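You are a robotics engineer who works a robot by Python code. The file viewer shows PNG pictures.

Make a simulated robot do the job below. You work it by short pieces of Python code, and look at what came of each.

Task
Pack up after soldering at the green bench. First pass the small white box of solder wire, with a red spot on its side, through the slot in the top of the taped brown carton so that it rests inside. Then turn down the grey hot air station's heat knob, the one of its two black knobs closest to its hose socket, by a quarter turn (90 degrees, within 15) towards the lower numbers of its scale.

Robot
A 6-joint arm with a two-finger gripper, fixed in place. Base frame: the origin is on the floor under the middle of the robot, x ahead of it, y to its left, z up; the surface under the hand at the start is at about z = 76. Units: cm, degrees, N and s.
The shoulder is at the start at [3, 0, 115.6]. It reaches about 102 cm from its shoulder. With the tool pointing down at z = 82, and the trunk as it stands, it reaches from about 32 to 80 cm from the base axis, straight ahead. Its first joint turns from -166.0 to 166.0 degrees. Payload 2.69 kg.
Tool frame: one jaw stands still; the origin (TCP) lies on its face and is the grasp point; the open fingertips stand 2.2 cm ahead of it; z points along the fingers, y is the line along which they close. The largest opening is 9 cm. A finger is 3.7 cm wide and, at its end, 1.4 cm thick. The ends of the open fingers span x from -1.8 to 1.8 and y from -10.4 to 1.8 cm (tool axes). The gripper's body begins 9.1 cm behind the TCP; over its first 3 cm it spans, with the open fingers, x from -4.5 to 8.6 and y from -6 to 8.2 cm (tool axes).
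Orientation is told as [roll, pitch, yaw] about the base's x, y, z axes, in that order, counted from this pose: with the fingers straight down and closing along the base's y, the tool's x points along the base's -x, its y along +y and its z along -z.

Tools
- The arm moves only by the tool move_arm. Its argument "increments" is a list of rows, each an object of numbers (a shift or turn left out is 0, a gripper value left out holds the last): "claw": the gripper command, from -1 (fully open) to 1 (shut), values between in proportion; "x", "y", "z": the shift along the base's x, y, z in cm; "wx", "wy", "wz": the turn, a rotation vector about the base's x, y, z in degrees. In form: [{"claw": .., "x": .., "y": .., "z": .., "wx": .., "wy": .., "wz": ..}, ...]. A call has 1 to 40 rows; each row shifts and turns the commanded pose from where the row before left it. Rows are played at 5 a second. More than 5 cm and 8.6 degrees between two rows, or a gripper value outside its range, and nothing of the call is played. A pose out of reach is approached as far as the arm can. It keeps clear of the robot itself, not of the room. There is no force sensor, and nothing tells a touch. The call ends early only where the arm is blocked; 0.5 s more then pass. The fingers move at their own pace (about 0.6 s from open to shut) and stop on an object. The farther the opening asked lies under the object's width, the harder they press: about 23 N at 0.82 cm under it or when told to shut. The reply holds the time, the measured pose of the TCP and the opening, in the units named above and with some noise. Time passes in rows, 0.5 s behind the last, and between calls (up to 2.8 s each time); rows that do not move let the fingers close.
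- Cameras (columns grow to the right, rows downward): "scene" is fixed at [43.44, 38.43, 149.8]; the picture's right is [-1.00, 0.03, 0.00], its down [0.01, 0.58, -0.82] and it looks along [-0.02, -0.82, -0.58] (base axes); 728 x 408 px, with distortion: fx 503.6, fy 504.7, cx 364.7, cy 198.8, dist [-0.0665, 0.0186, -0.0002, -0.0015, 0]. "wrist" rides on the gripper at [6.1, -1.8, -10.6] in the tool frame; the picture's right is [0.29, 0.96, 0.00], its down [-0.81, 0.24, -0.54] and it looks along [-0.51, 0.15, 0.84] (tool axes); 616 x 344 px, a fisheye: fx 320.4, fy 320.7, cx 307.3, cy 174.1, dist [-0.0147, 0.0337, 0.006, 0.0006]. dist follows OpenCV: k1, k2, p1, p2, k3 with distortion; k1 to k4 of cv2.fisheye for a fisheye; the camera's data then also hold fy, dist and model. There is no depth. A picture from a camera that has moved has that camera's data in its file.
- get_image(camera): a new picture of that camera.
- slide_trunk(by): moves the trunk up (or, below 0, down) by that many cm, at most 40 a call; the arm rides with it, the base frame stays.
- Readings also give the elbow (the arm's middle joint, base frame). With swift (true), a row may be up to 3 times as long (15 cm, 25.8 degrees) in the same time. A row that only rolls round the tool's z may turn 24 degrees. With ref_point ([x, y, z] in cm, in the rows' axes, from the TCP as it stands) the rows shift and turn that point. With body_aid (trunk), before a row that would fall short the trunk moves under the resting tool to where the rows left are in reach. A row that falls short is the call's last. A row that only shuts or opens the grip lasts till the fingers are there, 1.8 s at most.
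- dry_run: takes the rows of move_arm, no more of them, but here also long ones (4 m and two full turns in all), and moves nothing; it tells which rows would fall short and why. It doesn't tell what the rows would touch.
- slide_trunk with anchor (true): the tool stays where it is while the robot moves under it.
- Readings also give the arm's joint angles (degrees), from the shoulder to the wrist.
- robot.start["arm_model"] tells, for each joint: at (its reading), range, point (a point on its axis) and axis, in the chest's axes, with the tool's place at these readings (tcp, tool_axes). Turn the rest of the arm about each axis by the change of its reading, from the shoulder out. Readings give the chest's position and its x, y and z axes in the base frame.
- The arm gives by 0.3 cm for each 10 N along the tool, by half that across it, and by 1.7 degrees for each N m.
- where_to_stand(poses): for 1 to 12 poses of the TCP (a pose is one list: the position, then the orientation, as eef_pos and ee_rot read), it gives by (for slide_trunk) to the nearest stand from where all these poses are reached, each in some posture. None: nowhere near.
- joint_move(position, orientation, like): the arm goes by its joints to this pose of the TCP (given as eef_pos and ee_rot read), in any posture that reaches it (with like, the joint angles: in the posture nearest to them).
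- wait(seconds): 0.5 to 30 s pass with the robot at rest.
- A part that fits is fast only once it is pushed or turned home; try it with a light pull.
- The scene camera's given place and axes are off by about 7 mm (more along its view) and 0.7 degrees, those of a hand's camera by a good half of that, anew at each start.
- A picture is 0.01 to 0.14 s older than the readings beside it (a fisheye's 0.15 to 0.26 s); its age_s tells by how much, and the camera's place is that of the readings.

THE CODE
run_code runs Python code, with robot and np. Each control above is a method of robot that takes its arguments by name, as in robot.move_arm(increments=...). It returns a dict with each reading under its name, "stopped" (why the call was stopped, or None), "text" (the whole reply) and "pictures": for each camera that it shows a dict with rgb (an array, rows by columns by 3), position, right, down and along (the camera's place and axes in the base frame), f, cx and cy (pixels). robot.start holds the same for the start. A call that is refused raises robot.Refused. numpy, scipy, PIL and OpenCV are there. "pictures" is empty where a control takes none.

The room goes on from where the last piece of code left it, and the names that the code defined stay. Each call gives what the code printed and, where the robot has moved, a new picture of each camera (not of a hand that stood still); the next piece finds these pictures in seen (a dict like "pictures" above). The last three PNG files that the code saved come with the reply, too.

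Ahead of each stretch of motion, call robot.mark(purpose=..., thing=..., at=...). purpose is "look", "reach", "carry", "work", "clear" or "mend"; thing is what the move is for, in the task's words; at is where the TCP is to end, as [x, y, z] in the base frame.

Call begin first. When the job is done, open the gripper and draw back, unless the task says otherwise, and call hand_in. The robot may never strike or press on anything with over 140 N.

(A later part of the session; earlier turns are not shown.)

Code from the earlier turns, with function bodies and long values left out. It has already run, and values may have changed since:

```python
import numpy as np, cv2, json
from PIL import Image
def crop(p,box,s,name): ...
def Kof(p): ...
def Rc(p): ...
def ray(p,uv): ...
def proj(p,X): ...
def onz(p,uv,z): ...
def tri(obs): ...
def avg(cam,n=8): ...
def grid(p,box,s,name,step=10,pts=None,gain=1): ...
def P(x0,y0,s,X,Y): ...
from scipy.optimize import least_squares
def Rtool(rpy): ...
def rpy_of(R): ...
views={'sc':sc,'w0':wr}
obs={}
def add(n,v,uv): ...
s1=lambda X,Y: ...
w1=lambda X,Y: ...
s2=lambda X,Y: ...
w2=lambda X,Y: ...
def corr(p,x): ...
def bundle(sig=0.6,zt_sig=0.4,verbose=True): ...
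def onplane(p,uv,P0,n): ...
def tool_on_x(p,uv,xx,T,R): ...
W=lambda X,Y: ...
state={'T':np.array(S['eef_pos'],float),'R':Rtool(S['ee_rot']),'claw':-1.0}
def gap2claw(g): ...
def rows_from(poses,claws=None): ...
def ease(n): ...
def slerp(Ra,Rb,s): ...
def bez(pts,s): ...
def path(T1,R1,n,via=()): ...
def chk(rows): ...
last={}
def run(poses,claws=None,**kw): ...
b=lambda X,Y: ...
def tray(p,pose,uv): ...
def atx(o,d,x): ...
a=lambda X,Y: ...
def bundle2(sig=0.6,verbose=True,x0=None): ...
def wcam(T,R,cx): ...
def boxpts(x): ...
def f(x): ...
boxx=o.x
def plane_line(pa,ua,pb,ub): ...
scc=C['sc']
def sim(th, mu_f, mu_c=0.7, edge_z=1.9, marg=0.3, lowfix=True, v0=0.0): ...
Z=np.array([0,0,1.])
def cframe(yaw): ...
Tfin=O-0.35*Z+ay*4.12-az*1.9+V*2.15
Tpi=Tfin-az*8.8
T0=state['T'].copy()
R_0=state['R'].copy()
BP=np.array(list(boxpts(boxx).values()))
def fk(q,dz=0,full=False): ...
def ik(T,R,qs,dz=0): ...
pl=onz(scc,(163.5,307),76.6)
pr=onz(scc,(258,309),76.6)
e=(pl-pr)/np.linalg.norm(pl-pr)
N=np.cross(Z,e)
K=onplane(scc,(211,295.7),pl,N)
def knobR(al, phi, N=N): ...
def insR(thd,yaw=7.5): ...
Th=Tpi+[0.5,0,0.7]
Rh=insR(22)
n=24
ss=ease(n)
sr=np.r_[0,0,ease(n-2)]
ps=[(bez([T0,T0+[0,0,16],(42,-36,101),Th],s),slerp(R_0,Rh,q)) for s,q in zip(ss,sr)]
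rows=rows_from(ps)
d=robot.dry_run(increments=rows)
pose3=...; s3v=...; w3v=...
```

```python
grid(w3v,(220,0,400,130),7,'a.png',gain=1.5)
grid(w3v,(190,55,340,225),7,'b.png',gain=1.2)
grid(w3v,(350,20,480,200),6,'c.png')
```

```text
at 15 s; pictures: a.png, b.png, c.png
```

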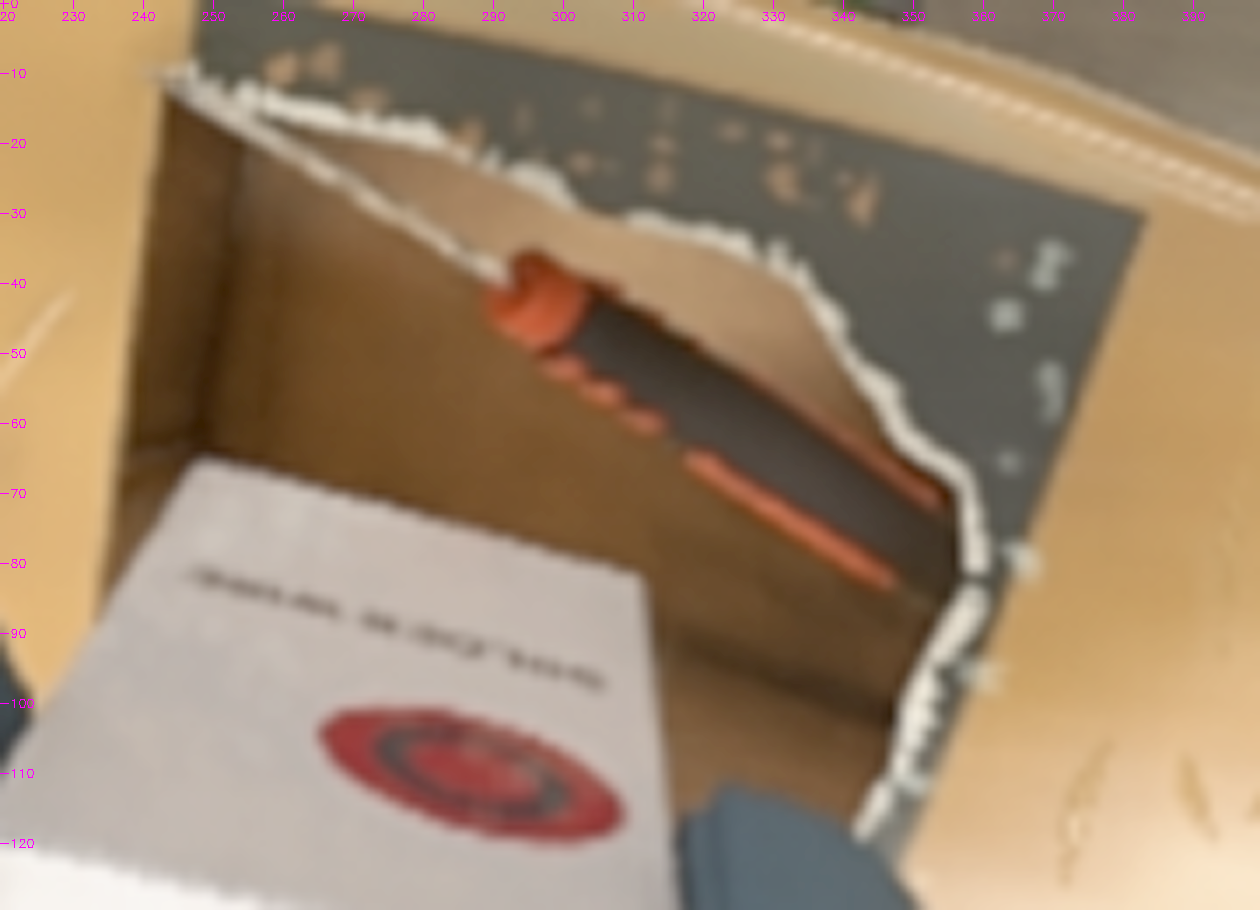

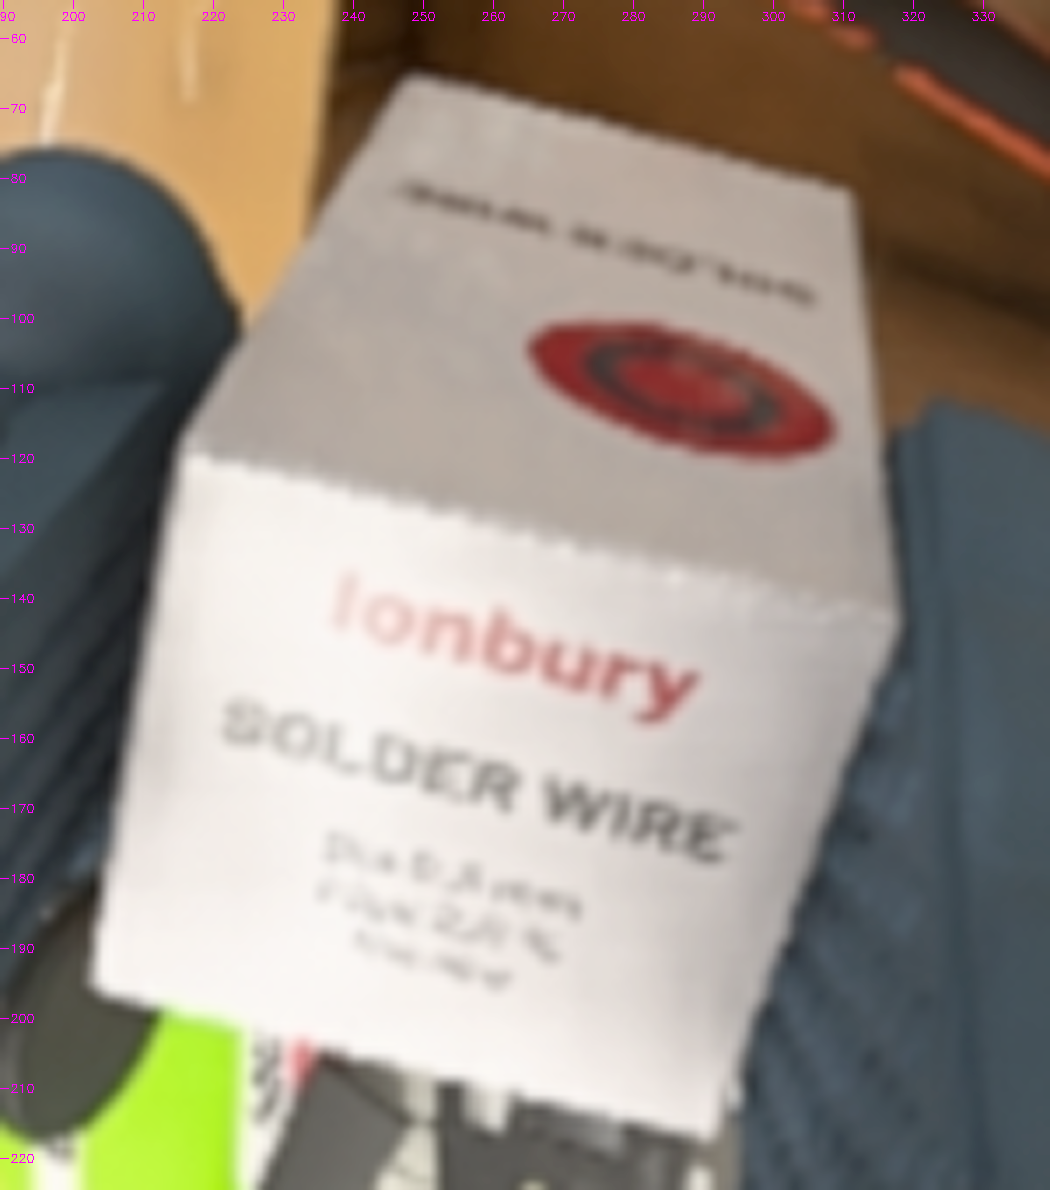

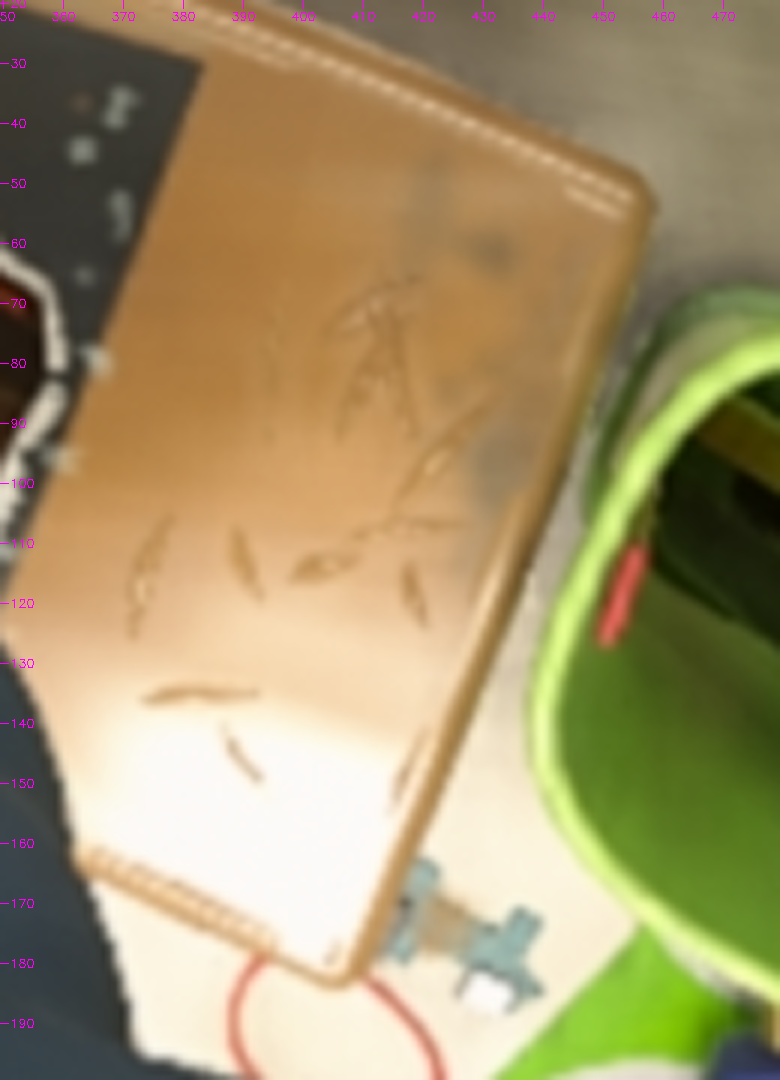

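```python
views['w3']=w3v
a=lambda X,Y:P(220,0,7,X,Y); b=lambda X,Y:P(190,55,7,X,Y); c=lambda X,Y:P(350,20,6,X,Y)
add('s_br','w3',a(1147,214)); add('red','w3',a(540,303)); add('tip','w3',a(148,73)); add('s_k','w3',a(790,262)); add('s_k2','w3',a(962,470))
add('c_br','w3',c(660,185)); add('c_fr','w3',c(352,998))
add('h1','w3',W(626,595)); add('h2','w3',W(649,603)); add('h3','w3',W(674,611))
w00=lambda X,Y:P(195,110,14,X,Y)
add('s_d1','w3',a(1049,263)); add('s_d1','w0',w00(314,107)); add('s_d2','w3',a(1006,317)); add('s_d2','w0',w00(362,138))
s3=lambda X,Y:P(270,80,7,X,Y)
# in-hand box: seen by both cameras
bo={'B':b(180,448),'C':b(903,622),'D':b(712,1140),'A':b(90,990),'Bb':b(405,68),'Cb':b(851,190)}
bs={'B':s3(411,538),'C':s3(526,584),'D':s3(511,655),'Ab':s3(307,800),'Db':s3(421,847)}
for k in ('B','C','D'): add('x_'+k,'w3',bo[k]); add('x_'+k,'sc',bs[k])
cx,X,C=bundle2(verbose=('s_','c_','red','tip','x_','h'))
def f(x):
    B=boxpts(x); T_,R_=pose3
    return np.r_[np.concatenate([proj(C['w3'],T_+R_@B[k])-bo[k] for k in bo]),np.concatenate([proj(C['sc'],T_+R_@B[k])-bs[k] for k in bs]),(x[7]-3.57)/.04,(x[8]-7.25)/.1,x[3]/2,x[4]/2]
o=least_squares(f,boxx); print(o.x,o.fun); boxx=o.x; BP=np.array(list(boxpts(boxx).values()))
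zl=np.mean([X[k][2] for k in ('s_br','s_d1','s_d2','c_fr','c_br','c_fl','s_fl')]); print('lid',zl)
print('left edge w3',[onz(C['w3'],a(*q),zl) for q in [(165,100),(135,330),(100,620)]])
print('left edge sc',[onz(C['sc'],P(296,180,20,*q),zl) for q in [(182,225),(165,380),(142,535)]])
print('left edge w0',[onz(C['w0'],w00(*q),zl) for q in [(230,820),(480,893),(745,957)]])
print('front edge w0',[onz(C['w0'],w00(*q),zl) for q in [(745,950),(825,720),(905,520),(975,365)]])
print('front edge sc',[onz(C['sc'],P(296,180,20,*q),zl) for q in [(150,545),(400,558),(650,572),(880,578)]])
print('front outer w3',[onz(C['w3'],c(*q),zl) for q in [(78,868),(320,985)]])
```

```text
cam [-0.29 -0.04  0.26  0.32  0.44 -0.38 -0.02 -0.03  0.2   0.07 -0.29  0.07 76.28] cost 23.288749287651825
[[ 0.01 -0.02 -0.12 -0.   -0.04 -0.02]
 [-0.05 -0.    0.    0.03  0.06  0.05]
 [ 0.03  0.03  0.01  0.02 -0.03  0.  ]
 [ 0.   -0.01  0.13 -0.02 -0.06 -0.01]]
h1 [ 56.77 -19.1   76.39] {'sc': [0.3, 0.0], 'w0': [0.1, 0.1], 'w3': [-0.1, -0.2]}
h2 [ 55.21 -19.24  76.37] {'sc': [-0.1, -0.1], 'w0': [0.1, 0.2], 'w3': [0.2, -0.1]}
h3 [ 53.63 -19.36  76.33] {'sc': [-0.2, -0.1], 'w0': [0.1, -0.0], 'w3': [0.1, 0.0]}
c_bl [ 59.7  -52.94  88.72] {'sc': [0.1, 0.1], 'w0': [-0.1, 0.1]}
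c_br [ 41.74 -50.45  88.98] {'sc': [0.1, -0.2], 'w0': [-0.1, -0.4], 'w3': [-0.2, 0.1]}
c_fr [ 42.14 -41.76  89.  ] {'sc': [0.2, -0.1], 'w0': [0.1, -0.1], 'w3': [-0.1, -0.1]}
c_fl [ 59.97 -44.01  89.09] {'sc': [-0.3, -0.3], 'w0': [0.2, -0.3]}
s_fl [ 54.91 -43.99  88.94] {'sc': [0.4, 0.3], 'w0': [-0.2, 0.3]}
s_br [ 46.   -50.36  89.23] {'sc': [-0.4, -0.5], 'w0': [0.4, -0.5], 'w3': [-0.1, -0.1]}
s_fr [ 47.09 -42.63  89.28] {'sc': [-0.8, -0.3], 'w0': [0.2, -0.4]}
red [ 52.01 -48.17  86.21] {'sc': [0.5, 0.3], 'w0': [-0.2, 0.0], 'w3': [-0.1, 0.0]}
s_k [ 48.78 -49.3   89.1 ] {'sc': [0.3, -0.1], 'w0': [0.3, -0.1], 'w3': [-0.1, -0.1]}
s_k2 [ 47.07 -47.86  88.66] {'sc': [-2.1, 0.4], 'w0': [-1.7, 0.2], 'w3': [0.3, 0.4]}
tip [ 54.81 -50.01  89.4 ] {'sc': [0.0, 0.2], 'w0': [-0.5, 1.0], 'w3': [0.3, 0.1]}
s_d1 [ 46.64 -49.79  89.35] {'w3': [0.0, -0.0], 'w0': [0.1, 0.1]}
s_d2 [ 46.9  -49.28  89.26] {'w3': [0.1, -0.1], 'w0': [0.2, 0.3]}
x_B [ 49.33 -46.81  98.99] {'w3': [-0.0, -0.0], 'sc': [0.3, 0.1]}
x_C [ 46.11 -46.44  97.65] {'w3': [-0.1, -0.0], 'sc': [0.5, 0.1]}
x_D [ 46.61 -43.02  97.52] {'w3': [0.0, 0.0], 'sc': [-0.1, -0.0]}
[-0.26 -0.07 -0.83  1.16  0.31  0.24  3.36  3.56  7.26] [-0.38 -0.81 -0.17  0.62  0.25 -0.17  0.23  0.33  0.03  0.23  0.14 -0.16  0.03  0.35  0.38  0.7  -0.05 -0.13 -0.35 -0.16 -0.05 -0.23 -0.34  0.09  0.58  0.15]
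lid 89.12065784772088
left edge w3 [array([ 54.8 , -49.78,  89.12]), array([ 54.8 , -47.59,  89.12]), array([ 54.83, -44.73,  89.12])]
left edge sc [array([ 54.97, -49.52,  89.12]), array([ 54.94, -46.71,  89.12]), array([ 54.97, -44.02,  89.12])]
left edge w0 [array([ 54.74, -49.47,  89.12]), array([ 54.85, -46.77,  89.12]), array([ 54.81, -43.96,  89.12])]
front edge w0 [array([ 54.73, -43.98,  89.12]), array([ 51.84, -43.74,  89.12]), array([ 49.44, -43.46,  89.12]), array([ 47.65, -43.18,  89.12])]
front edge sc [array([ 54.88, -43.85,  89.12]), array([ 52.33, -43.54,  89.12]), array([ 49.8 , -43.21,  89.12]), array([ 47.48, -43.02,  89.12])]
front outer w3 [array([ 45.27, -42.22,  89.12]), array([ 42.5 , -41.84,  89.12])]
at 15 s; pictures: none, as the robot has not moved
```

```python
scc=C['sc']; T_,R_=pose3
grid(s3v,(300,115,380,205),13,'a.png',gain=1.4)
for n_,q in [('mv low',(345,646)),('mv left',(291,590)),('mv inner',(377,622)),('mv ball c',(335,607)),('fx tip in',(490,716)),('fx tip',(515,728)),('fx out',(552,714)),('fx s1',(580,660)),('fx s2',(608,592)),('fx s3',(640,545)),('hinge',(447,340)),('pad',(418,475))]:
    print(n_,tool_on_x(scc,s3(*q),-1.85,T_,R_),tool_on_x(scc,s3(*q),-1.0,T_,R_))
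for n_,q in [('hous low',(790,447)),('hous low2',(950,435)),('hous in',(750,400)),('bracket',(1100,260)),('motor',(510,103)),('motor2',(425,290)),('blk',(557,418)),('blk2',(645,462))]:
    print(n_,tool_on_x(scc,s3(*q),-4.5,T_,R_),tool_on_x(scc,s3(*q),-2,T_,R_),tool_on_x(scc,s3(*q),0,T_,R_))
ct=wcam(np.zeros(3),np.eye(3),cx)
for n_,q in [('mv top',b(60,146)),('mv r',b(215,240)),('mv r2',b(243,320)),('mv l',W(415,213)),('fx tip',b(935,398)),('fx pad',b(890,440)),('fx o',W(835,290))]:
    print(n_,[tool_on_x(ct,q,xx,np.zeros(3),np.eye(3)) for xx in (1.85,1.5,1.0)])
# the leaning tool's handle
hl=plane_line(C['w3'],[a(560,310),a(930,545)],C['w0'],[w00(490,445),w00(580,345),w00(670,245)]); print(hl)
```

```text
mv low [-1.85 -4.34  0.96] [-1.   -4.31  1.55]
mv left [-1.85 -6.26 -0.13] [-1.   -6.26  0.45]
mv inner [-1.85 -3.77 -0.17] [-1.   -3.74  0.41]
mv ball c [-1.85 -4.98 -0.13] [-1.   -4.96  0.45]
fx tip in [-1.85  0.1   1.4 ] [-1.    0.17  2.  ]
fx tip [-1.85  0.87  1.48] [-1.    0.95  2.07]
fx out [-1.85  1.65  0.59] [-1.    1.74  1.18]
fx s1 [-1.85  1.73 -1.41] [-1.    1.83 -0.85]
fx s2 [-1.85  1.66 -3.78] [-1.    1.75 -3.24]
fx s3 [-1.85  1.92 -5.53] [-1.    2.01 -5.01]
hinge [-1.85 -4.86 -9.15] [-1.   -4.83 -8.67]
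pad [-1.85 -4.24 -5.03] [-1.   -4.21 -4.5 ]
hous low [ -4.5    4.04 -11.45] [ -2.     4.4  -10.06] [ 0.    4.68 -8.95]
hous low2 [ -4.5    7.55 -13.46] [ -2.     8.02 -12.13] [  0.     8.4  -11.07]
hous in [ -4.5    2.62 -12.27] [ -2.     2.93 -10.9 ] [ 0.    3.18 -9.81]
bracket [ -4.5    8.88 -19.38] [ -2.     9.39 -18.24] [  0.     9.8  -17.33]
motor [ -4.5   -5.64 -17.31] [ -2.    -5.59 -16.11] [  0.    -5.56 -15.15]
motor2 [ -4.5   -5.89 -11.74] [ -2.    -5.85 -10.36] [ 0.   -5.82 -9.25]
blk [-4.5  -1.64 -9.74] [-2.   -1.46 -8.29] [ 0.   -1.32 -7.14]
blk2 [-4.5   0.86 -9.49] [-2.    1.11 -8.04] [ 0.    1.31 -6.88]
mv top [array([ 1.85, -5.02,  1.7 ]), array([ 1.5 , -5.29,  2.71]), array([ 1.  , -5.68,  4.17])]
mv r [array([ 1.85, -3.84,  0.78]), array([ 1.5 , -4.01,  1.72]), array([ 1.  , -4.26,  3.07])]
mv r2 [array([ 1.85, -3.44, -0.21]), array([ 1.5 , -3.58,  0.64]), array([ 1.  , -3.78,  1.87])]
mv l [array([ 1.85, -5.35, -0.26]), array([ 1.5 , -5.65,  0.59]), array([ 1.  , -6.07,  1.81])]
fx tip [array([1.85, 0.17, 1.3 ]), array([1.5 , 0.34, 2.28]), array([1.  , 0.57, 3.68])]
fx pad [array([ 1.85, -0.12,  0.47]), array([1.5 , 0.02, 1.38]), array([1.  , 0.22, 2.69])]
fx o [array([1.85, 1.17, 1.08]), array([1.5 , 1.42, 2.05]), array([1.  , 1.78, 3.43])]
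[[ 51.8  -47.96  85.44]
 [ 51.1  -47.36  84.08]
 [ 50.34 -46.75  82.71]]
at 15 s; pictures: a.png
```

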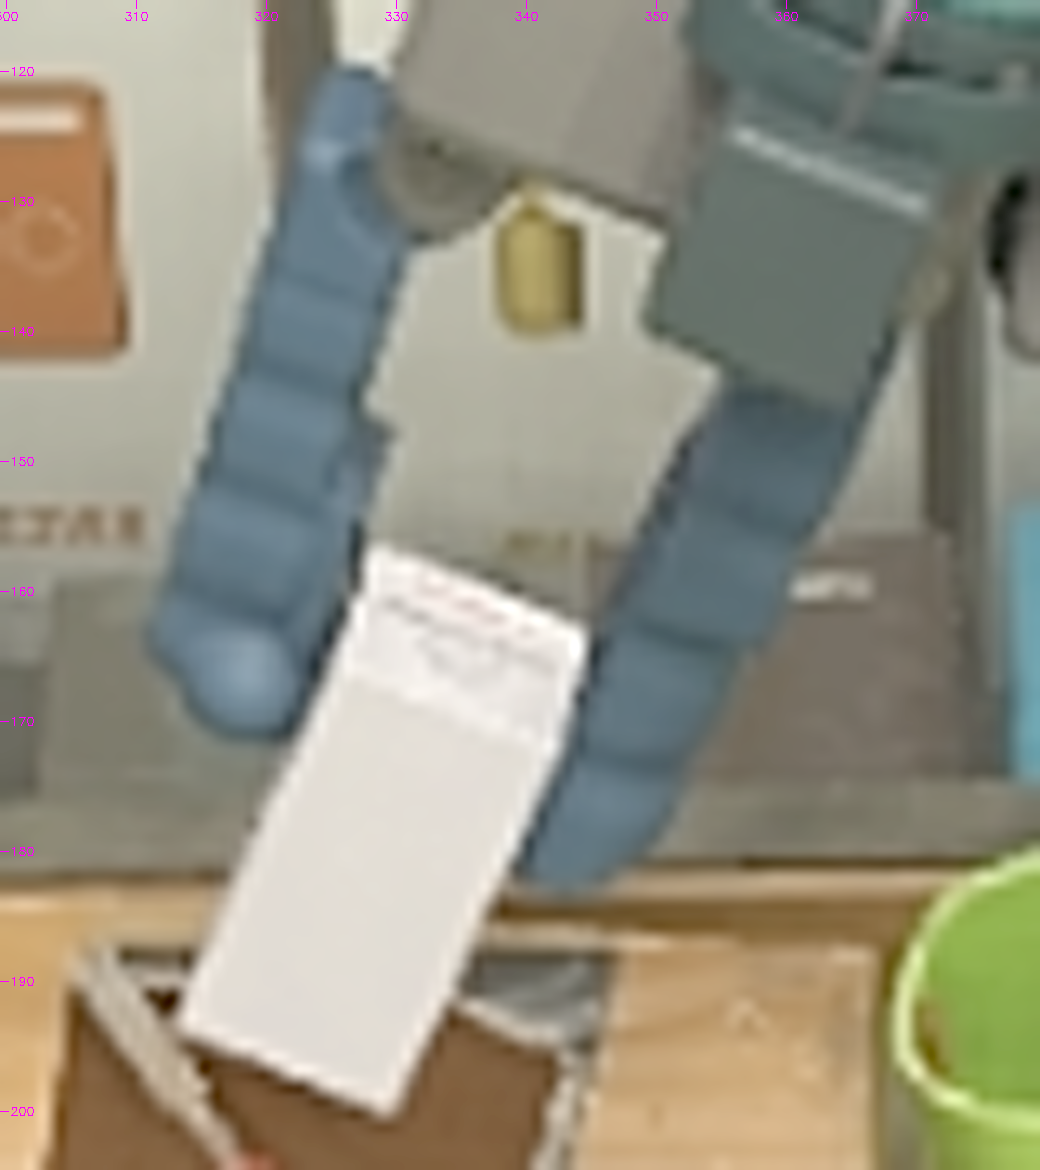

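```python
O=np.array([54.85,-44.0,89.1]); U,V=cframe(6.5); Rins=insR(28,6.3); ay=Rins[:,1]; az=Rins[:,2]
Tfin=O-0.35*Z+ay*(3.72+0.28)-az*1.95+V*(1.94+0.15)
kt=np.array([54.81,-50.01,89.4]); kr=np.array([52.01,-48.17,86.21]); kd=(kr-kt)/np.linalg.norm(kr-kt)
KP=np.array([kr+kd*s for s in np.arange(-4.6,9,.1)]); KR=np.where(np.arange(-4.6,9,.1)<-.4,.3,.55)
def boxdist(Pl,lo,hi): return np.linalg.norm(np.maximum(np.maximum(lo-Pl,Pl-hi),0),axis=1)
def clear(T,R):
    L=(KP-T)@R; Bw=T+BP@R.T
    mv=T+R@np.array([0,-4.75,.3])
    return dict(knife_box=(boxdist(L,[-1.94,-3.75,-.85],[1.44,-.07,6.43])-KR).min().round(2),knife_fing=(boxdist(L,[-1.85,0,-9],[1.85,1.7,2.2])-KR).min().round(2),
      front=((Bw-O)@V).min().round(2),low=(Bw[:,2].min()-O[2]).round(2),mvtip=(mv[2]-1.1-O[2]).round(2),fx_u=round((T+R@[0,1.7,0]-O)@U,2),hous=T+R@[4.5,8.2,-9.1])
for s in (0,1,2,3,4.5,6,7.5): print(s,Tfin-az*s,clear(Tfin-az*s,Rins))
Tmid=Tfin-az*4.3+V*0.3+ay*0.15
print(Tmid,clear(Tmid,Rins))
state['T']=np.mean([pose3[0],[46.6,-44.9,96.78],Th],0); state['R']=Rh.copy()
n=9; ss=ease(n); sr=np.r_[ease(6),1,1,1]
ps=[(bez([state['T'],Tmid-az*3.2+V*.15,Tmid],s),slerp(state['R'],Rins,q)) for s,q in zip(ss,sr)]
for T_,R_ in ps: print(T_,clear(T_,R_),((T_+BP@R_.T-O)@U)[4:].round(2))
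rows=rows_from(ps); print(chk(rows))
```

```text
0 [ 50.19 -45.59  88.59] {'knife_box': np.float64(0.09), 'knife_fing': np.float64(0.58), 'front': np.float64(0.17), 'low': np.float64(-6.08), 'mvtip': np.float64(0.36), 'fx_u': np.float64(5.95), 'hous': array([ 38.26, -48.8 ,  92.78])}
1 [ 49.73 -45.54  89.48] {'knife_box': np.float64(0.09), 'knife_fing': np.float64(1.52), 'front': np.float64(0.17), 'low': np.float64(-5.2), 'mvtip': np.float64(1.24), 'fx_u': np.float64(6.42), 'hous': array([ 37.79, -48.75,  93.66])}
2 [ 49.26 -45.49  90.36] {'knife_box': np.float64(0.09), 'knife_fing': np.float64(2.47), 'front': np.float64(0.17), 'low': np.float64(-4.31), 'mvtip': np.float64(2.12), 'fx_u': np.float64(6.89), 'hous': array([ 37.32, -48.7 ,  94.54])}
3 [ 48.79 -45.43  91.24] {'knife_box': np.float64(0.09), 'knife_fing': np.float64(3.42), 'front': np.float64(0.17), 'low': np.float64(-3.43), 'mvtip': np.float64(3.01), 'fx_u': np.float64(7.36), 'hous': array([ 36.86, -48.64,  95.43])}
4.5 [ 48.09 -45.36  92.57] {'knife_box': np.float64(0.93), 'knife_fing': np.float64(4.87), 'front': np.float64(0.17), 'low': np.float64(-2.11), 'mvtip': np.float64(4.33), 'fx_u': np.float64(8.06), 'hous': array([ 36.16, -48.57,  96.75])}
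6 [ 47.39 -45.28  93.89] {'knife_box': np.float64(2.21), 'knife_fing': np.float64(6.34), 'front': np.float64(0.18), 'low': np.float64(-0.78), 'mvtip': np.float64(5.66), 'fx_u': np.float64(8.77), 'hous': array([ 35.46, -48.49,  98.08])}
7.5 [ 46.69 -45.2   95.22] {'knife_box': np.float64(3.42), 'knife_fing': np.float64(7.83), 'front': np.float64(0.18), 'low': np.float64(0.54), 'mvtip': np.float64(6.98), 'fx_u': np.float64(9.47), 'hous': array([ 34.76, -48.41,  99.4 ])}
[ 48.02 -45.65  92.32] {'knife_box': np.float64(0.58), 'knife_fing': np.float64(4.68), 'front': np.float64(0.48), 'low': np.float64(-2.35), 'mvtip': np.float64(4.09), 'fx_u': np.float64(8.1), 'hous': array([ 36.08, -48.86,  96.51])}
[ 46.57 -44.97  96.65] {'knife_box': np.float64(4.34), 'knife_fing': np.float64(9.17), 'front': np.float64(-0.04), 'low': np.float64(1.69), 'mvtip': np.float64(7.98), 'fx_u': np.float64(9.69), 'hous': array([ 35.03, -48.01, 101.93])} [2.24 5.5  5.43 2.17]
[ 46.58 -45.09  96.35] {'knife_box': np.float64(4.11), 'knife_fing': np.float64(8.89), 'front': np.float64(0.07), 'low': np.float64(1.44), 'mvtip': np.float64(7.77), 'fx_u': np.float64(9.66), 'hous': array([ 34.95, -48.15, 101.43])} [2.13 5.36 5.3  2.07]
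[ 46.64 -45.24  95.87] {'knife_box': np.float64(3.72), 'knife_fing': np.float64(8.42), 'front': np.float64(0.22), 'low': np.float64(1.03), 'mvtip': np.float64(7.4), 'fx_u': np.float64(9.56), 'hous': array([ 34.9 , -48.35, 100.65])} [1.93 5.13 5.08 1.89]
[ 46.79 -45.39  95.21] {'knife_box': np.float64(3.18), 'knife_fing': np.float64(7.76), 'front': np.float64(0.36), 'low': np.float64(0.46), 'mvtip': np.float64(6.86), 'fx_u': np.float64(9.37), 'hous': array([ 34.95, -48.56,  99.7 ])} [1.65 4.8  4.77 1.62]
[ 47.04 -45.52  94.45] {'knife_box': np.float64(2.54), 'knife_fing': np.float64(6.97), 'front': np.float64(0.46), 'low': np.float64(-0.25), 'mvtip': np.float64(6.18), 'fx_u': np.float64(9.09), 'hous': array([ 35.13, -48.72,  98.71])} [1.31 4.42 4.41 1.29]
[ 47.36 -45.6   93.66] {'knife_box': np.float64(1.9), 'knife_fing': np.float64(6.13), 'front': np.float64(0.5), 'low': np.float64(-1.02), 'mvtip': np.float64(5.42), 'fx_u': np.float64(8.76), 'hous': array([ 35.43, -48.81,  97.84])} [0.95 4.05 4.04 0.94]
[ 47.69 -45.64  92.96] {'knife_box': np.float64(1.19), 'knife_fing': np.float64(5.39), 'front': np.float64(0.5), 'low': np.float64(-1.71), 'mvtip': np.float64(4.73), 'fx_u': np.float64(8.43), 'hous': array([ 35.75, -48.85,  97.15])} [0.62 3.72 3.72 0.61]
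[ 47.93 -45.65  92.49] {'knife_box': np.float64(0.73), 'knife_fing': np.float64(4.87), 'front': np.float64(0.48), 'low': np.float64(-2.18), 'mvtip': np.float64(4.25), 'fx_u': np.float64(8.19), 'hous': array([ 35.99, -48.86,  96.67])} [0.38 3.48 3.47 0.37]
[ 48.02 -45.65  92.32] {'knife_box': np.float64(0.58), 'knife_fing': np.float64(4.68), 'front': np.float64(0.48), 'low': np.float64(-2.35), 'mvtip': np.float64(4.09), 'fx_u': np.float64(8.1), 'hous': array([ 36.08, -48.86,  96.51])} [0.29 3.39 3.38 0.28]
(np.float64(0.85670575808165), np.float64(1.5296789655543706))
at 15 s; pictures: none, as the robot has not moved
```

```python
for thd in (28,31,34,38):
    R_=insR(thd,6.3)
    for mu_,mv_ in ((0.28,0.15),(0.15,0.15),(0.15,0.05)):
        T_=O-0.35*Z+R_[:,1]*(3.72+mu_)-R_[:,2]*1.9+V*(1.94+mv_); c_=clear(T_,R_); print(thd,mu_,mv_,c_['knife_box'],c_['knife_fing'],c_['mvtip'],c_['hous'],ik(T_,R_,last['joint angles'],-20.8)[0].round(0)[-1])
for th_ in (31,34): print(th_,[sim(th_,m,marg=.2,edge_z=1.9) for m in (0.7,1.0,1.5)])
# handle width in the close view
d1=ray(C['w3'],a(640,318)); d2=ray(C['w3'],a(598,392)); print('dia',np.linalg.norm(d1-d2)*np.linalg.norm(kr+kd*1.5-C['w3']['position']))
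d1=ray(C['w3'],a(548,255)); d2=ray(C['w3'],a(503,338)); print('cap dia',np.linalg.norm(d1-d2)*np.linalg.norm(kr-C['w3']['position']))
grid(w3v,(220,0,400,130),7,'a.png',gain=1.5,pts=proj(C['w3'],KP[::5]))
```

```text
28 0.28 0.15 0.09 0.53 0.31 [ 38.28 -48.8   92.73] -157.0
28 0.15 0.15 0.14 0.51 0.38 [ 38.39 -48.81  92.8 ] -156.0
28 0.15 0.05 0.23 0.55 0.38 [ 38.41 -48.71  92.8 ] -156.0
31 0.28 0.15 0.12 0.34 0.31 [ 38.09 -48.78  91.9 ] -163.0
31 0.15 0.15 0.16 0.32 0.37 [ 38.2  -48.79  91.96] -162.0
31 0.15 0.05 0.26 0.37 0.37 [ 38.22 -48.69  91.96] -162.0
34 0.28 0.15 0.14 0.15 0.3 [ 37.95 -48.76  91.05] -169.0
34 0.15 0.15 0.18 0.14 0.37 [ 38.06 -48.78  91.12] -169.0
34 0.15 0.05 0.27 0.19 0.37 [ 38.07 -48.68  91.12] -169.0
38 0.28 0.15 0.15 -0.11 0.27 [ 37.83 -48.75  89.91] -179.0
38 0.15 0.15 0.2 -0.11 0.35 [ 37.93 -48.76  89.99] -179.0
38 0.15 0.05 0.29 -0.07 0.35 [ 37.95 -48.66  89.99] -179.0
31 [(np.float64(-0.05), np.float64(-0.2), np.float64(-6.5), 0), (np.float64(0.64), np.float64(1.3), np.float64(-6.5), -1), (np.float64(-0.05), np.float64(1.2), np.float64(-3.4), -11)]
34 [(np.float64(-0.05), np.float64(0.2), np.float64(-6.4), -2), (np.float64(-0.11), np.float64(0.9), np.float64(-3.8), -14), (np.float64(-0.09), np.float64(1.1), np.float64(-3.3), -14)]
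dia 0.8828416443842654
cap dia 0.9461622246434591
at 15 s; pictures: a.png
```

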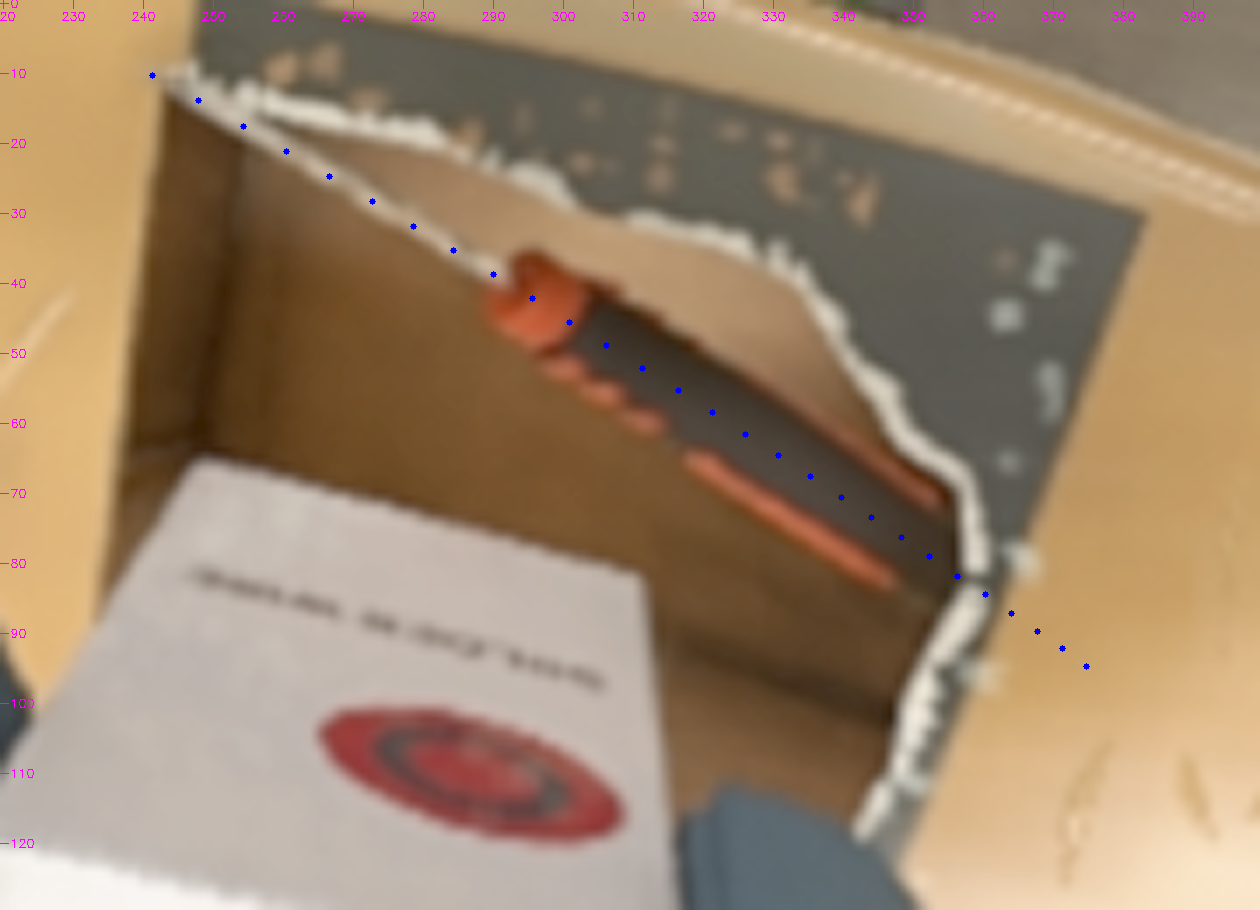

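```python
KR=np.where(np.arange(-4.6,9,.1)<-.4,.25,.47)
Tfin=O-0.35*Z+ay*(3.72+0.2)-az*1.9+V*(1.94+0.1)
Tmid=Tfin-az*4.4+V*0.25+ay*0.15; print(clear(Tmid,Rins),clear(Tfin,Rins))
ps=[(bez([state['T'],Tmid-az*3.2+V*.25,Tmid],s),slerp(state['R'],Rins,q)) for s,q in zip(ss,sr)]
robot.mark(purpose='carry',thing='small white box of solder wire',at=Tfin.tolist())
r=run(ps)
w4v=avg('wrist',6); s4v=avg('scene',8); pose4=(np.array(r['eef_pos']),Rtool(r['ee_rot']))
grid(w4v,(190,0,420,150),6,'a.png',gain=1.5)
grid(s4v,(285,140,375,225),13,'b.png',step=10,gain=1.1)
Image.fromarray(cv2.resize(w4v['rgb'],None,fx=2.4,fy=2.4,interpolation=cv2.INTER_CUBIC)).save('c.png')
```

```text
{'knife_box': np.float64(0.76), 'knife_fing': np.float64(4.8), 'front': np.float64(0.37), 'low': np.float64(-2.27), 'mvtip': np.float64(4.17), 'fx_u': np.float64(8.05), 'hous': array([ 36.14, -48.77,  96.59])} {'knife_box': np.float64(0.25), 'knife_fing': np.float64(0.62), 'front': np.float64(0.12), 'low': np.float64(-6.09), 'mvtip': np.float64(0.35), 'fx_u': np.float64(5.85), 'hous': array([ 38.36, -48.76,  92.77])}
time_s: 17.2
eef_pos: [48.14, -45.42, 92.43]
ee_rot: [-28.0, 0.0, 83.4]
finger_gap: 3.5
joint angles: [52.4, 26.0, 0.0, 94.9, 29.9, 42.6, -155.2]
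elbow: [16.04, -16.8, 129.58]
joints allow a turn about the tool's z of: [320.0, -10.0]
trunk travel left (down, up): [-1.5, 52.5]
chest position: [0.2, -0.09, 94.79]
chest axes: [[1.0, 0.0, -0.0022], [0.0, 1.0, 0.0022], [0.0022, -0.0022, 1.0]]
stopped None cmd [ 48.08 -45.56  92.4 ] [-28.   -0.   83.7]
at 17 s; pictures: scene, wrist, a.png, b.png, c.png
```

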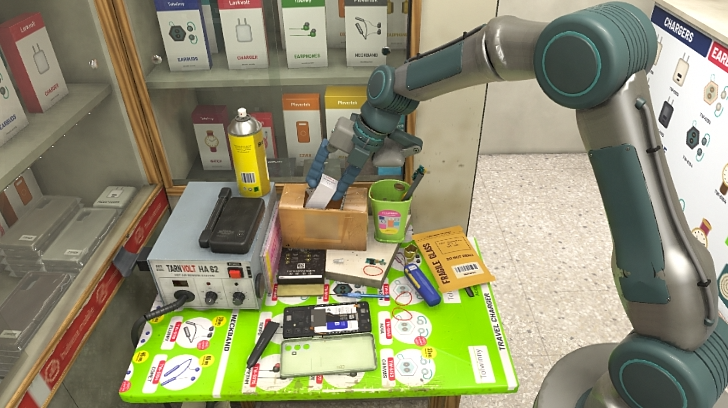

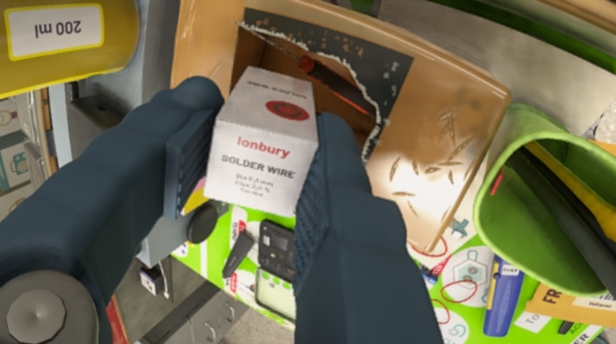

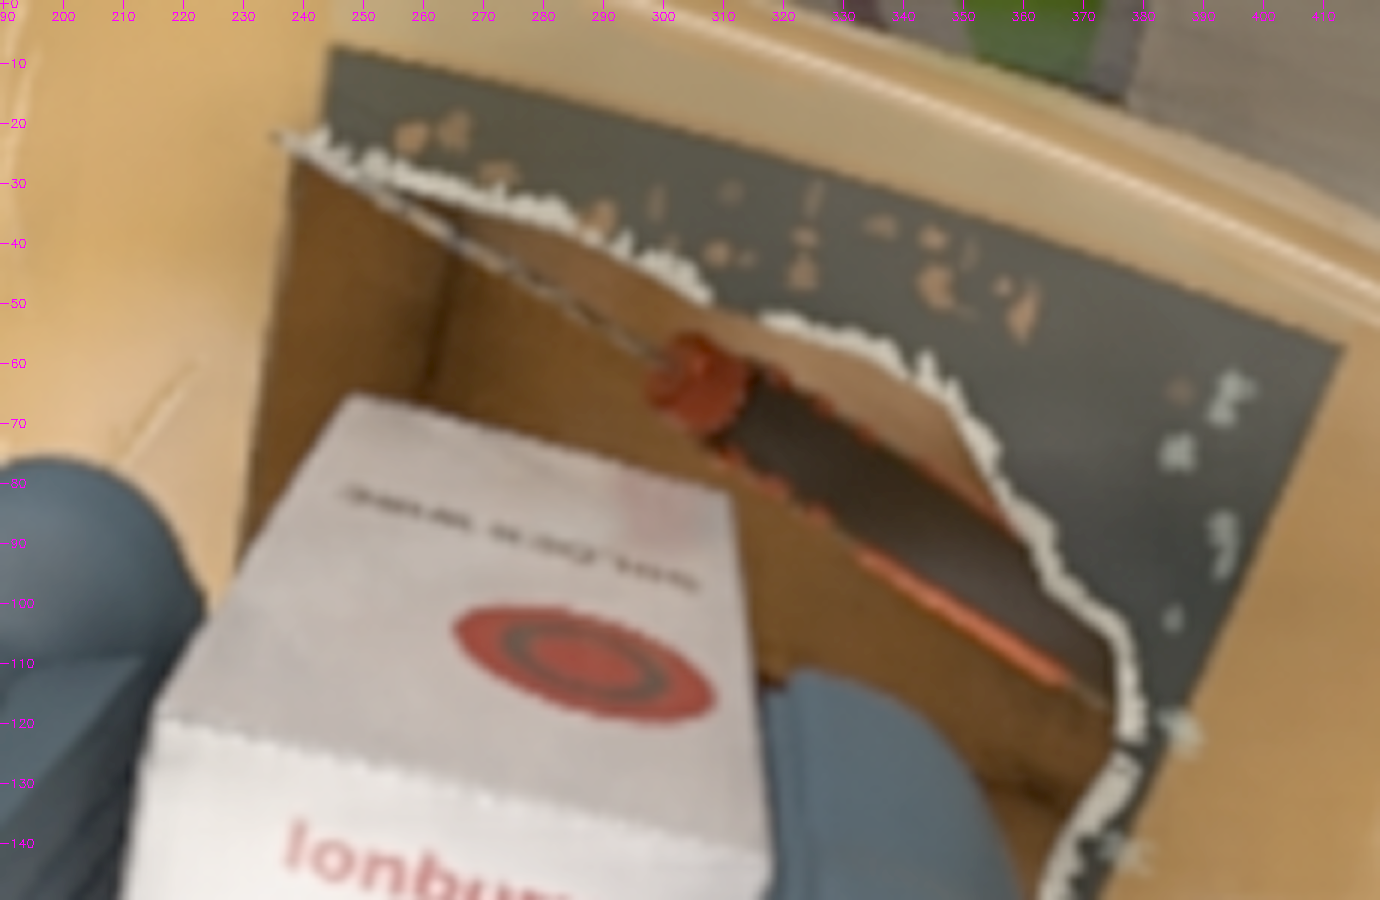

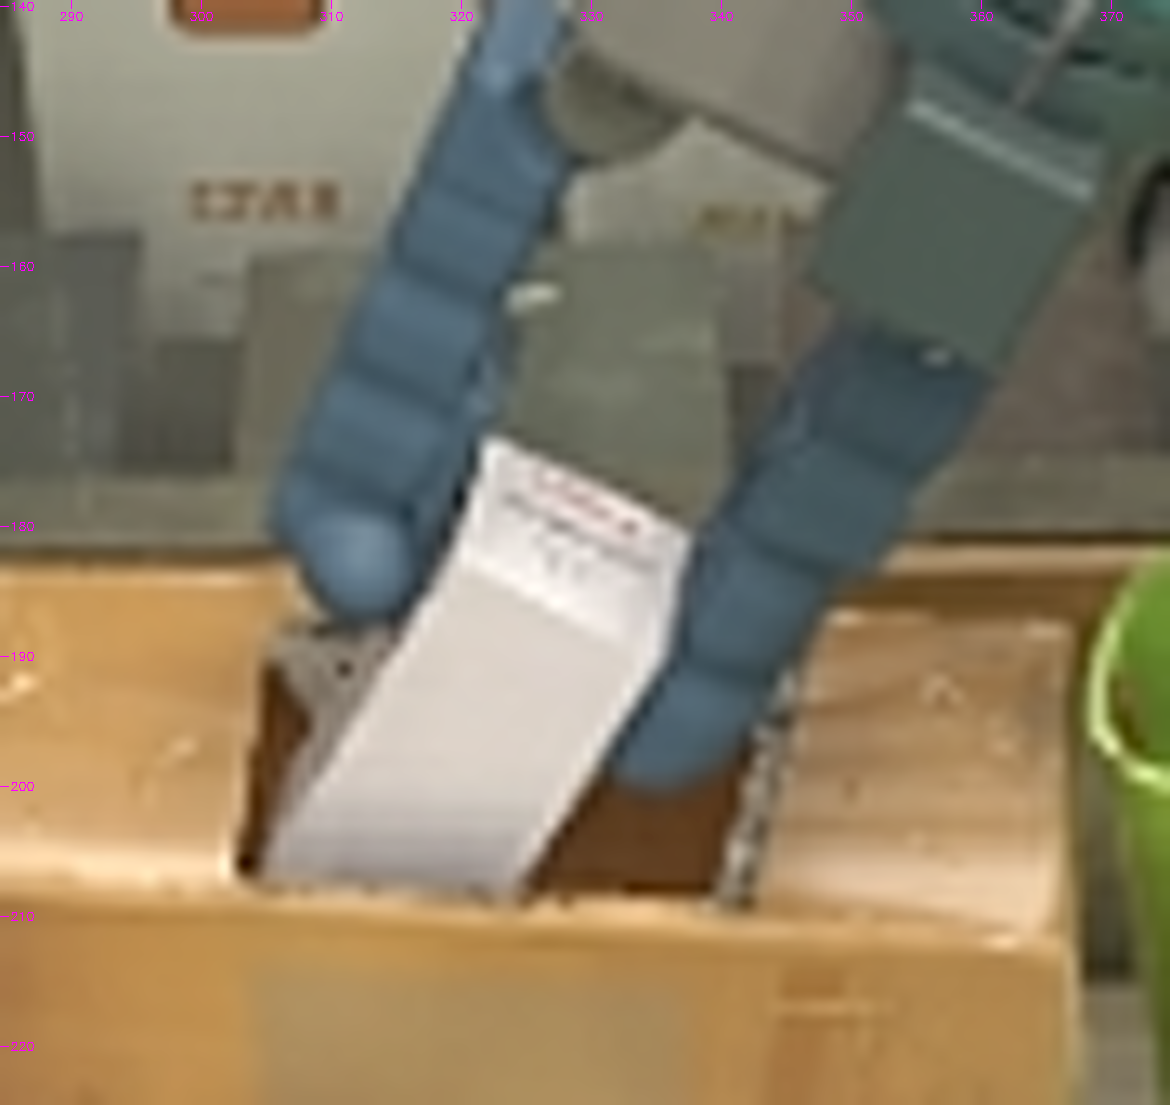

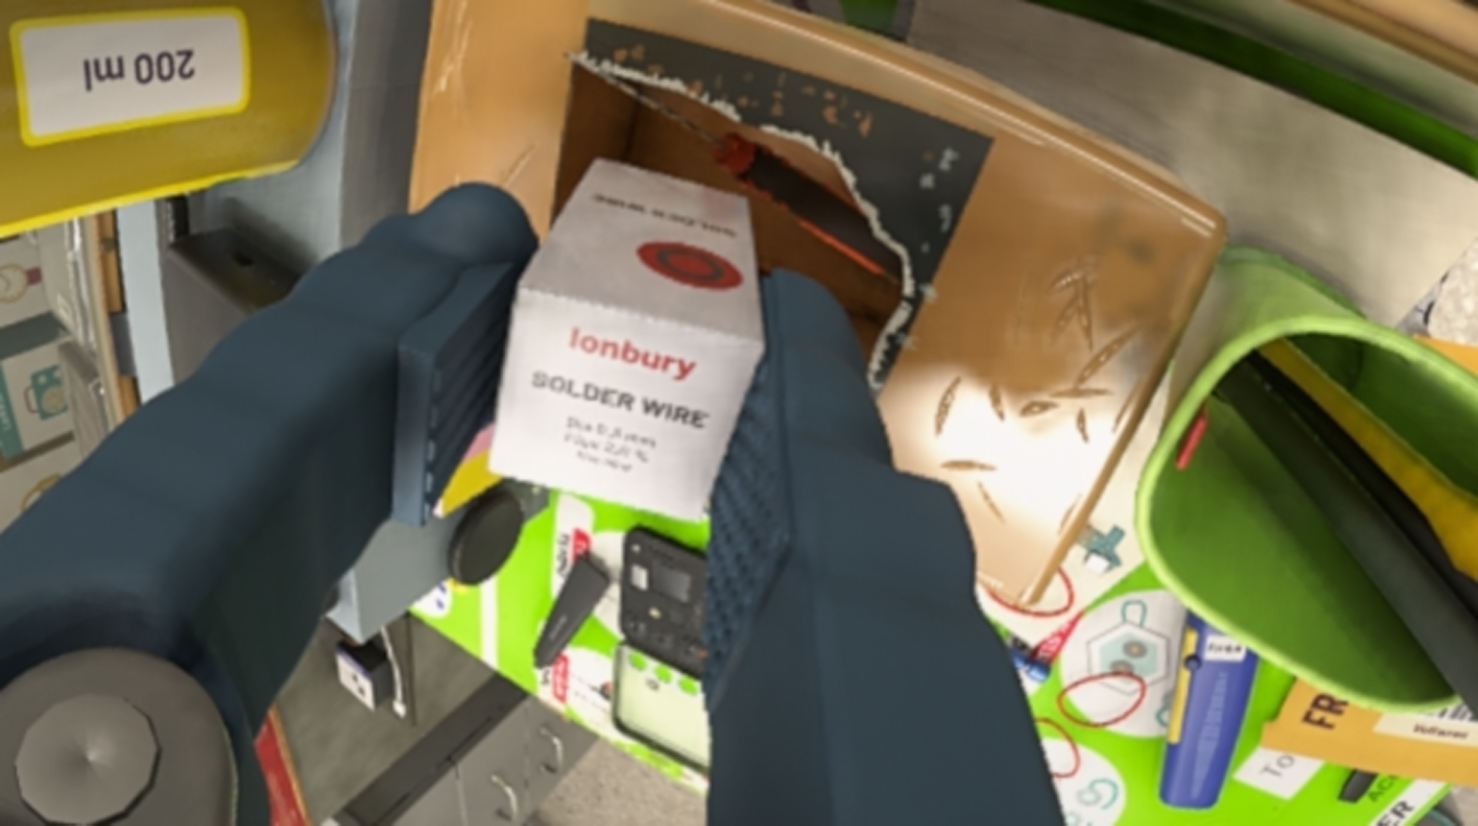

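```python
views['w4']=w4v
a4=lambda X,Y:P(190,0,6,X,Y)
add('s_br','w4',a4(1347,346)); add('red','w4',a4(700,383)); add('tip','w4',a4(272,133)); add('s_d1','w4',a4(1229,398)); add('s_d2','w4',a4(1178,452))
add('c_br','w4',W(1230,222)); add('c_fr','w4',W(1030,612))
add('s_bl','w4',a4(329,43)); add('s_bl','w0',w00(100,768))
for n_,q4,q3 in [('s_e1',(1174,619),(1008,462)),('s_e2',(807,238),(663,145)),('s_e3',(411,137),(283,69)),('s_e4',(1182,731),(1020,558)),('s_e5',(934,238),(779,141))]:
    add(n_,'w4',a4(*q4)); add(n_,'w3',a(*q3))
add('gold2','w4',W(656,612)); add('gold2','w3',W(638,542)); add('gold2','sc',s1(173,474))
obs.pop('s_k2',None)
s4=lambda X,Y:P(285,140,13,X,Y)
for k,q in (('B',(487,434)),('C',(694,540)),('D',(668,668))): add('y_'+k,'w4',bo[k]); add('y_'+k,'sc',s4(*q))
cx,X,C=bundle2(verbose=('s_','red','tip','y_','gold2'))
def handpose(cam,cx):
    ct=wcam(np.zeros(3),np.eye(3),cx); R=Rc(cam).T@Rc(ct); return cam['position']-R@ct['position'],R
Te,Re=handpose(C['w4'],cx); print(Te,rpy_of(Re),'read',pose4[0])
ct=wcam(np.zeros(3),np.eye(3),cx)
def f(x):
    B=boxpts(x); return np.r_[np.concatenate([proj(ct,B[k])-bo[k] for k in bo]),(x[7]-3.57)/.03,(x[8]-7.25)/.1,x[3]/2,x[4]/2]
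o=least_squares(f,boxx); print(o.x)
zl=np.mean([X[k][2] for k in ('s_br','s_d1','s_d2','c_fr','c_br','c_fl','s_fl','s_bl')]); print('lid',zl)
print('left edge',[onz(C['w4'],a4(*q),zl) for q in [(292,175),(262,380),(238,555)]])
print('front edge w0',[onz(C['w0'],w00(*q),zl) for q in [(745,950),(825,720),(905,520),(975,365)]])
print('front edge sc',[onz(C['sc'],P(296,180,20,*q),zl) for q in [(150,545),(400,558),(650,572),(880,578)]])
print('box world',Te+np.array(list(boxpts(o.x).values()))@Re.T)
```

```text
cam [-0.31 -0.02  0.22  0.32  0.4  -0.42  0.   -0.1   0.19  0.13 -0.27  0.06 76.24] cost 19.950255999236834
[[ 0.02 -0.03 -0.11 -0.02 -0.04 -0.02]
 [-0.05 -0.    0.01  0.02  0.06  0.04]
 [ 0.03  0.03  0.01  0.02 -0.03  0.  ]
 [ 0.02  0.02  0.18 -0.02 -0.08 -0.01]
 [-0.03 -0.04 -0.03  0.03  0.02 -0.  ]]
s_fl [ 54.86 -43.97  88.93] {'sc': [0.4, 0.3], 'w0': [-0.2, 0.3]}
s_br [ 45.96 -50.36  89.19] {'sc': [-0.5, -0.5], 'w0': [0.3, -0.6], 'w3': [0.1, -0.1], 'w4': [-0.2, 0.0]}
s_fr [ 47.04 -42.61  89.27] {'sc': [-0.8, -0.3], 'w0': [0.2, -0.4]}
red [ 51.98 -48.19  86.15] {'sc': [0.4, 0.4], 'w0': [-0.4, -0.0], 'w3': [-0.1, -0.2], 'w4': [-0.1, 0.3]}
s_k [ 48.73 -49.3   89.07] {'sc': [0.3, -0.1], 'w0': [0.2, -0.1], 'w3': [-0.1, -0.1]}
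tip [ 54.76 -50.02  89.41] {'sc': [-0.0, 0.0], 'w0': [-0.6, 1.0], 'w3': [-0.0, -0.1], 'w4': [0.3, 0.2]}
s_d1 [ 46.61 -49.78  89.3 ] {'w3': [-0.0, 0.1], 'w0': [0.0, 0.1], 'w4': [0.1, -0.1]}
s_d2 [ 46.89 -49.28  89.13] {'w3': [-0.0, -0.2], 'w0': [0.2, 0.2], 'w4': [0.1, 0.1]}
s_bl [ 54.33 -50.85  89.41] {'w4': [0.1, 0.1], 'w0': [-0.2, 0.3]}
s_e1 [ 46.63 -48.1   88.99] {'w4': [-0.1, -0.0], 'w3': [0.1, 0.0]}
s_e2 [ 49.95 -50.05  89.15] {'w4': [-0.0, -0.1], 'w3': [0.1, 0.1]}
s_e3 [ 53.51 -50.19  89.21] {'w4': [-0.0, -0.1], 'w3': [0.0, 0.2]}
s_e4 [ 46.31 -47.39  89.2 ] {'w4': [-0.2, -0.1], 'w3': [0.3, 0.1]}
s_e5 [ 49.01 -50.27  89.09] {'w4': [-0.0, -0.0], 'w3': [0.0, 0.0]}
gold2 [ 56.06 -23.88  76.92] {'w4': [-0.2, -0.0], 'w3': [0.4, 0.0], 'sc': [-0.2, -0.0]}
y_B [ 50.74 -47.32  94.81] {'w4': [-0.1, -0.0], 'sc': [0.4, 0.3]}
y_C [ 47.68 -46.99  93.05] {'w4': [0.0, 0.0], 'sc': [-0.0, -0.0]}
y_D [ 48.1  -43.59  93.02] {'w4': [0.1, 0.0], 'sc': [-0.5, -0.1]}
[ 48.26 -45.53  92.37] [-28.08  -0.16  83.46] read [ 48.14 -45.42  92.43]
[-0.21  0.04 -0.75  1.25  0.47  0.23  3.38  3.57  7.26]
lid 89.11269725614878
left edge [array([ 54.74, -49.67,  89.11]), array([ 54.75, -47.83,  89.11]), array([ 54.78, -46.19,  89.11])]
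front edge w0 [array([ 54.68, -43.96,  89.11]), array([ 51.78, -43.72,  89.11]), array([ 49.39, -43.44,  89.11]), array([ 47.6 , -43.17,  89.11])]
front edge sc [array([ 54.83, -43.83,  89.11]), array([ 52.28, -43.52,  89.11]), array([ 49.75, -43.19,  89.11]), array([ 47.43, -43.  ,  89.11])]
box world [[ 50.78 -47.33  94.77]
 [ 47.69 -46.95  93.02]
 [ 48.1  -43.6   93.01]
 [ 51.19 -43.97  94.76]
 [ 54.31 -47.77  88.44]
 [ 51.22 -47.4   86.69]
 [ 51.63 -44.05  86.69]
 [ 54.72 -44.42  88.43]]
at 17 s; pictures: none, as the robot has not moved
```

```python
Tend=state['T']+az*4.3-V*0.28-ay*0.07
ps=path(Tend,Rins,8,via=[state['T']-V*0.3-ay*0.07+az*.2,state['T']-V*0.28-ay*0.07+az*1.5])
robot.mark(purpose='carry',thing='small white box of solder wire',at=Tend.tolist())
r=run(ps)
w5v=avg('wrist',6); s5v=avg('scene',8); pose5=(np.array(r['eef_pos']),Rtool(r['ee_rot']))
grid(w5v,(170,0,440,180),5,'a.png',gain=1.5,step=20)
grid(s5v,(285,140,415,235),9,'b.png',step=10,gain=1.1)
```

```text
time_s: 19.3
eef_pos: [50.11, -45.53, 88.64]
ee_rot: [-28.0, 0.0, 83.4]
finger_gap: 3.5
joint angles: [50.8, 30.0, 0.0, 94.7, 31.7, 38.8, -156.3]
elbow: [17.9, -18.4, 128.17]
joints allow a turn about the tool's z of: [330.0, -10.0]
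trunk travel left (down, up): [-1.5, 52.5]
chest position: [0.22, -0.1, 94.79]
chest axes: [[1.0, 0.0, -0.0023], [0.0, 1.0, 0.0022], [0.0023, -0.0022, 1.0]]
stopped None cmd [ 50.18 -45.51  88.64] [-28.   -0.   83.7]
at 19 s; pictures: scene, wrist, a.png, b.png
```

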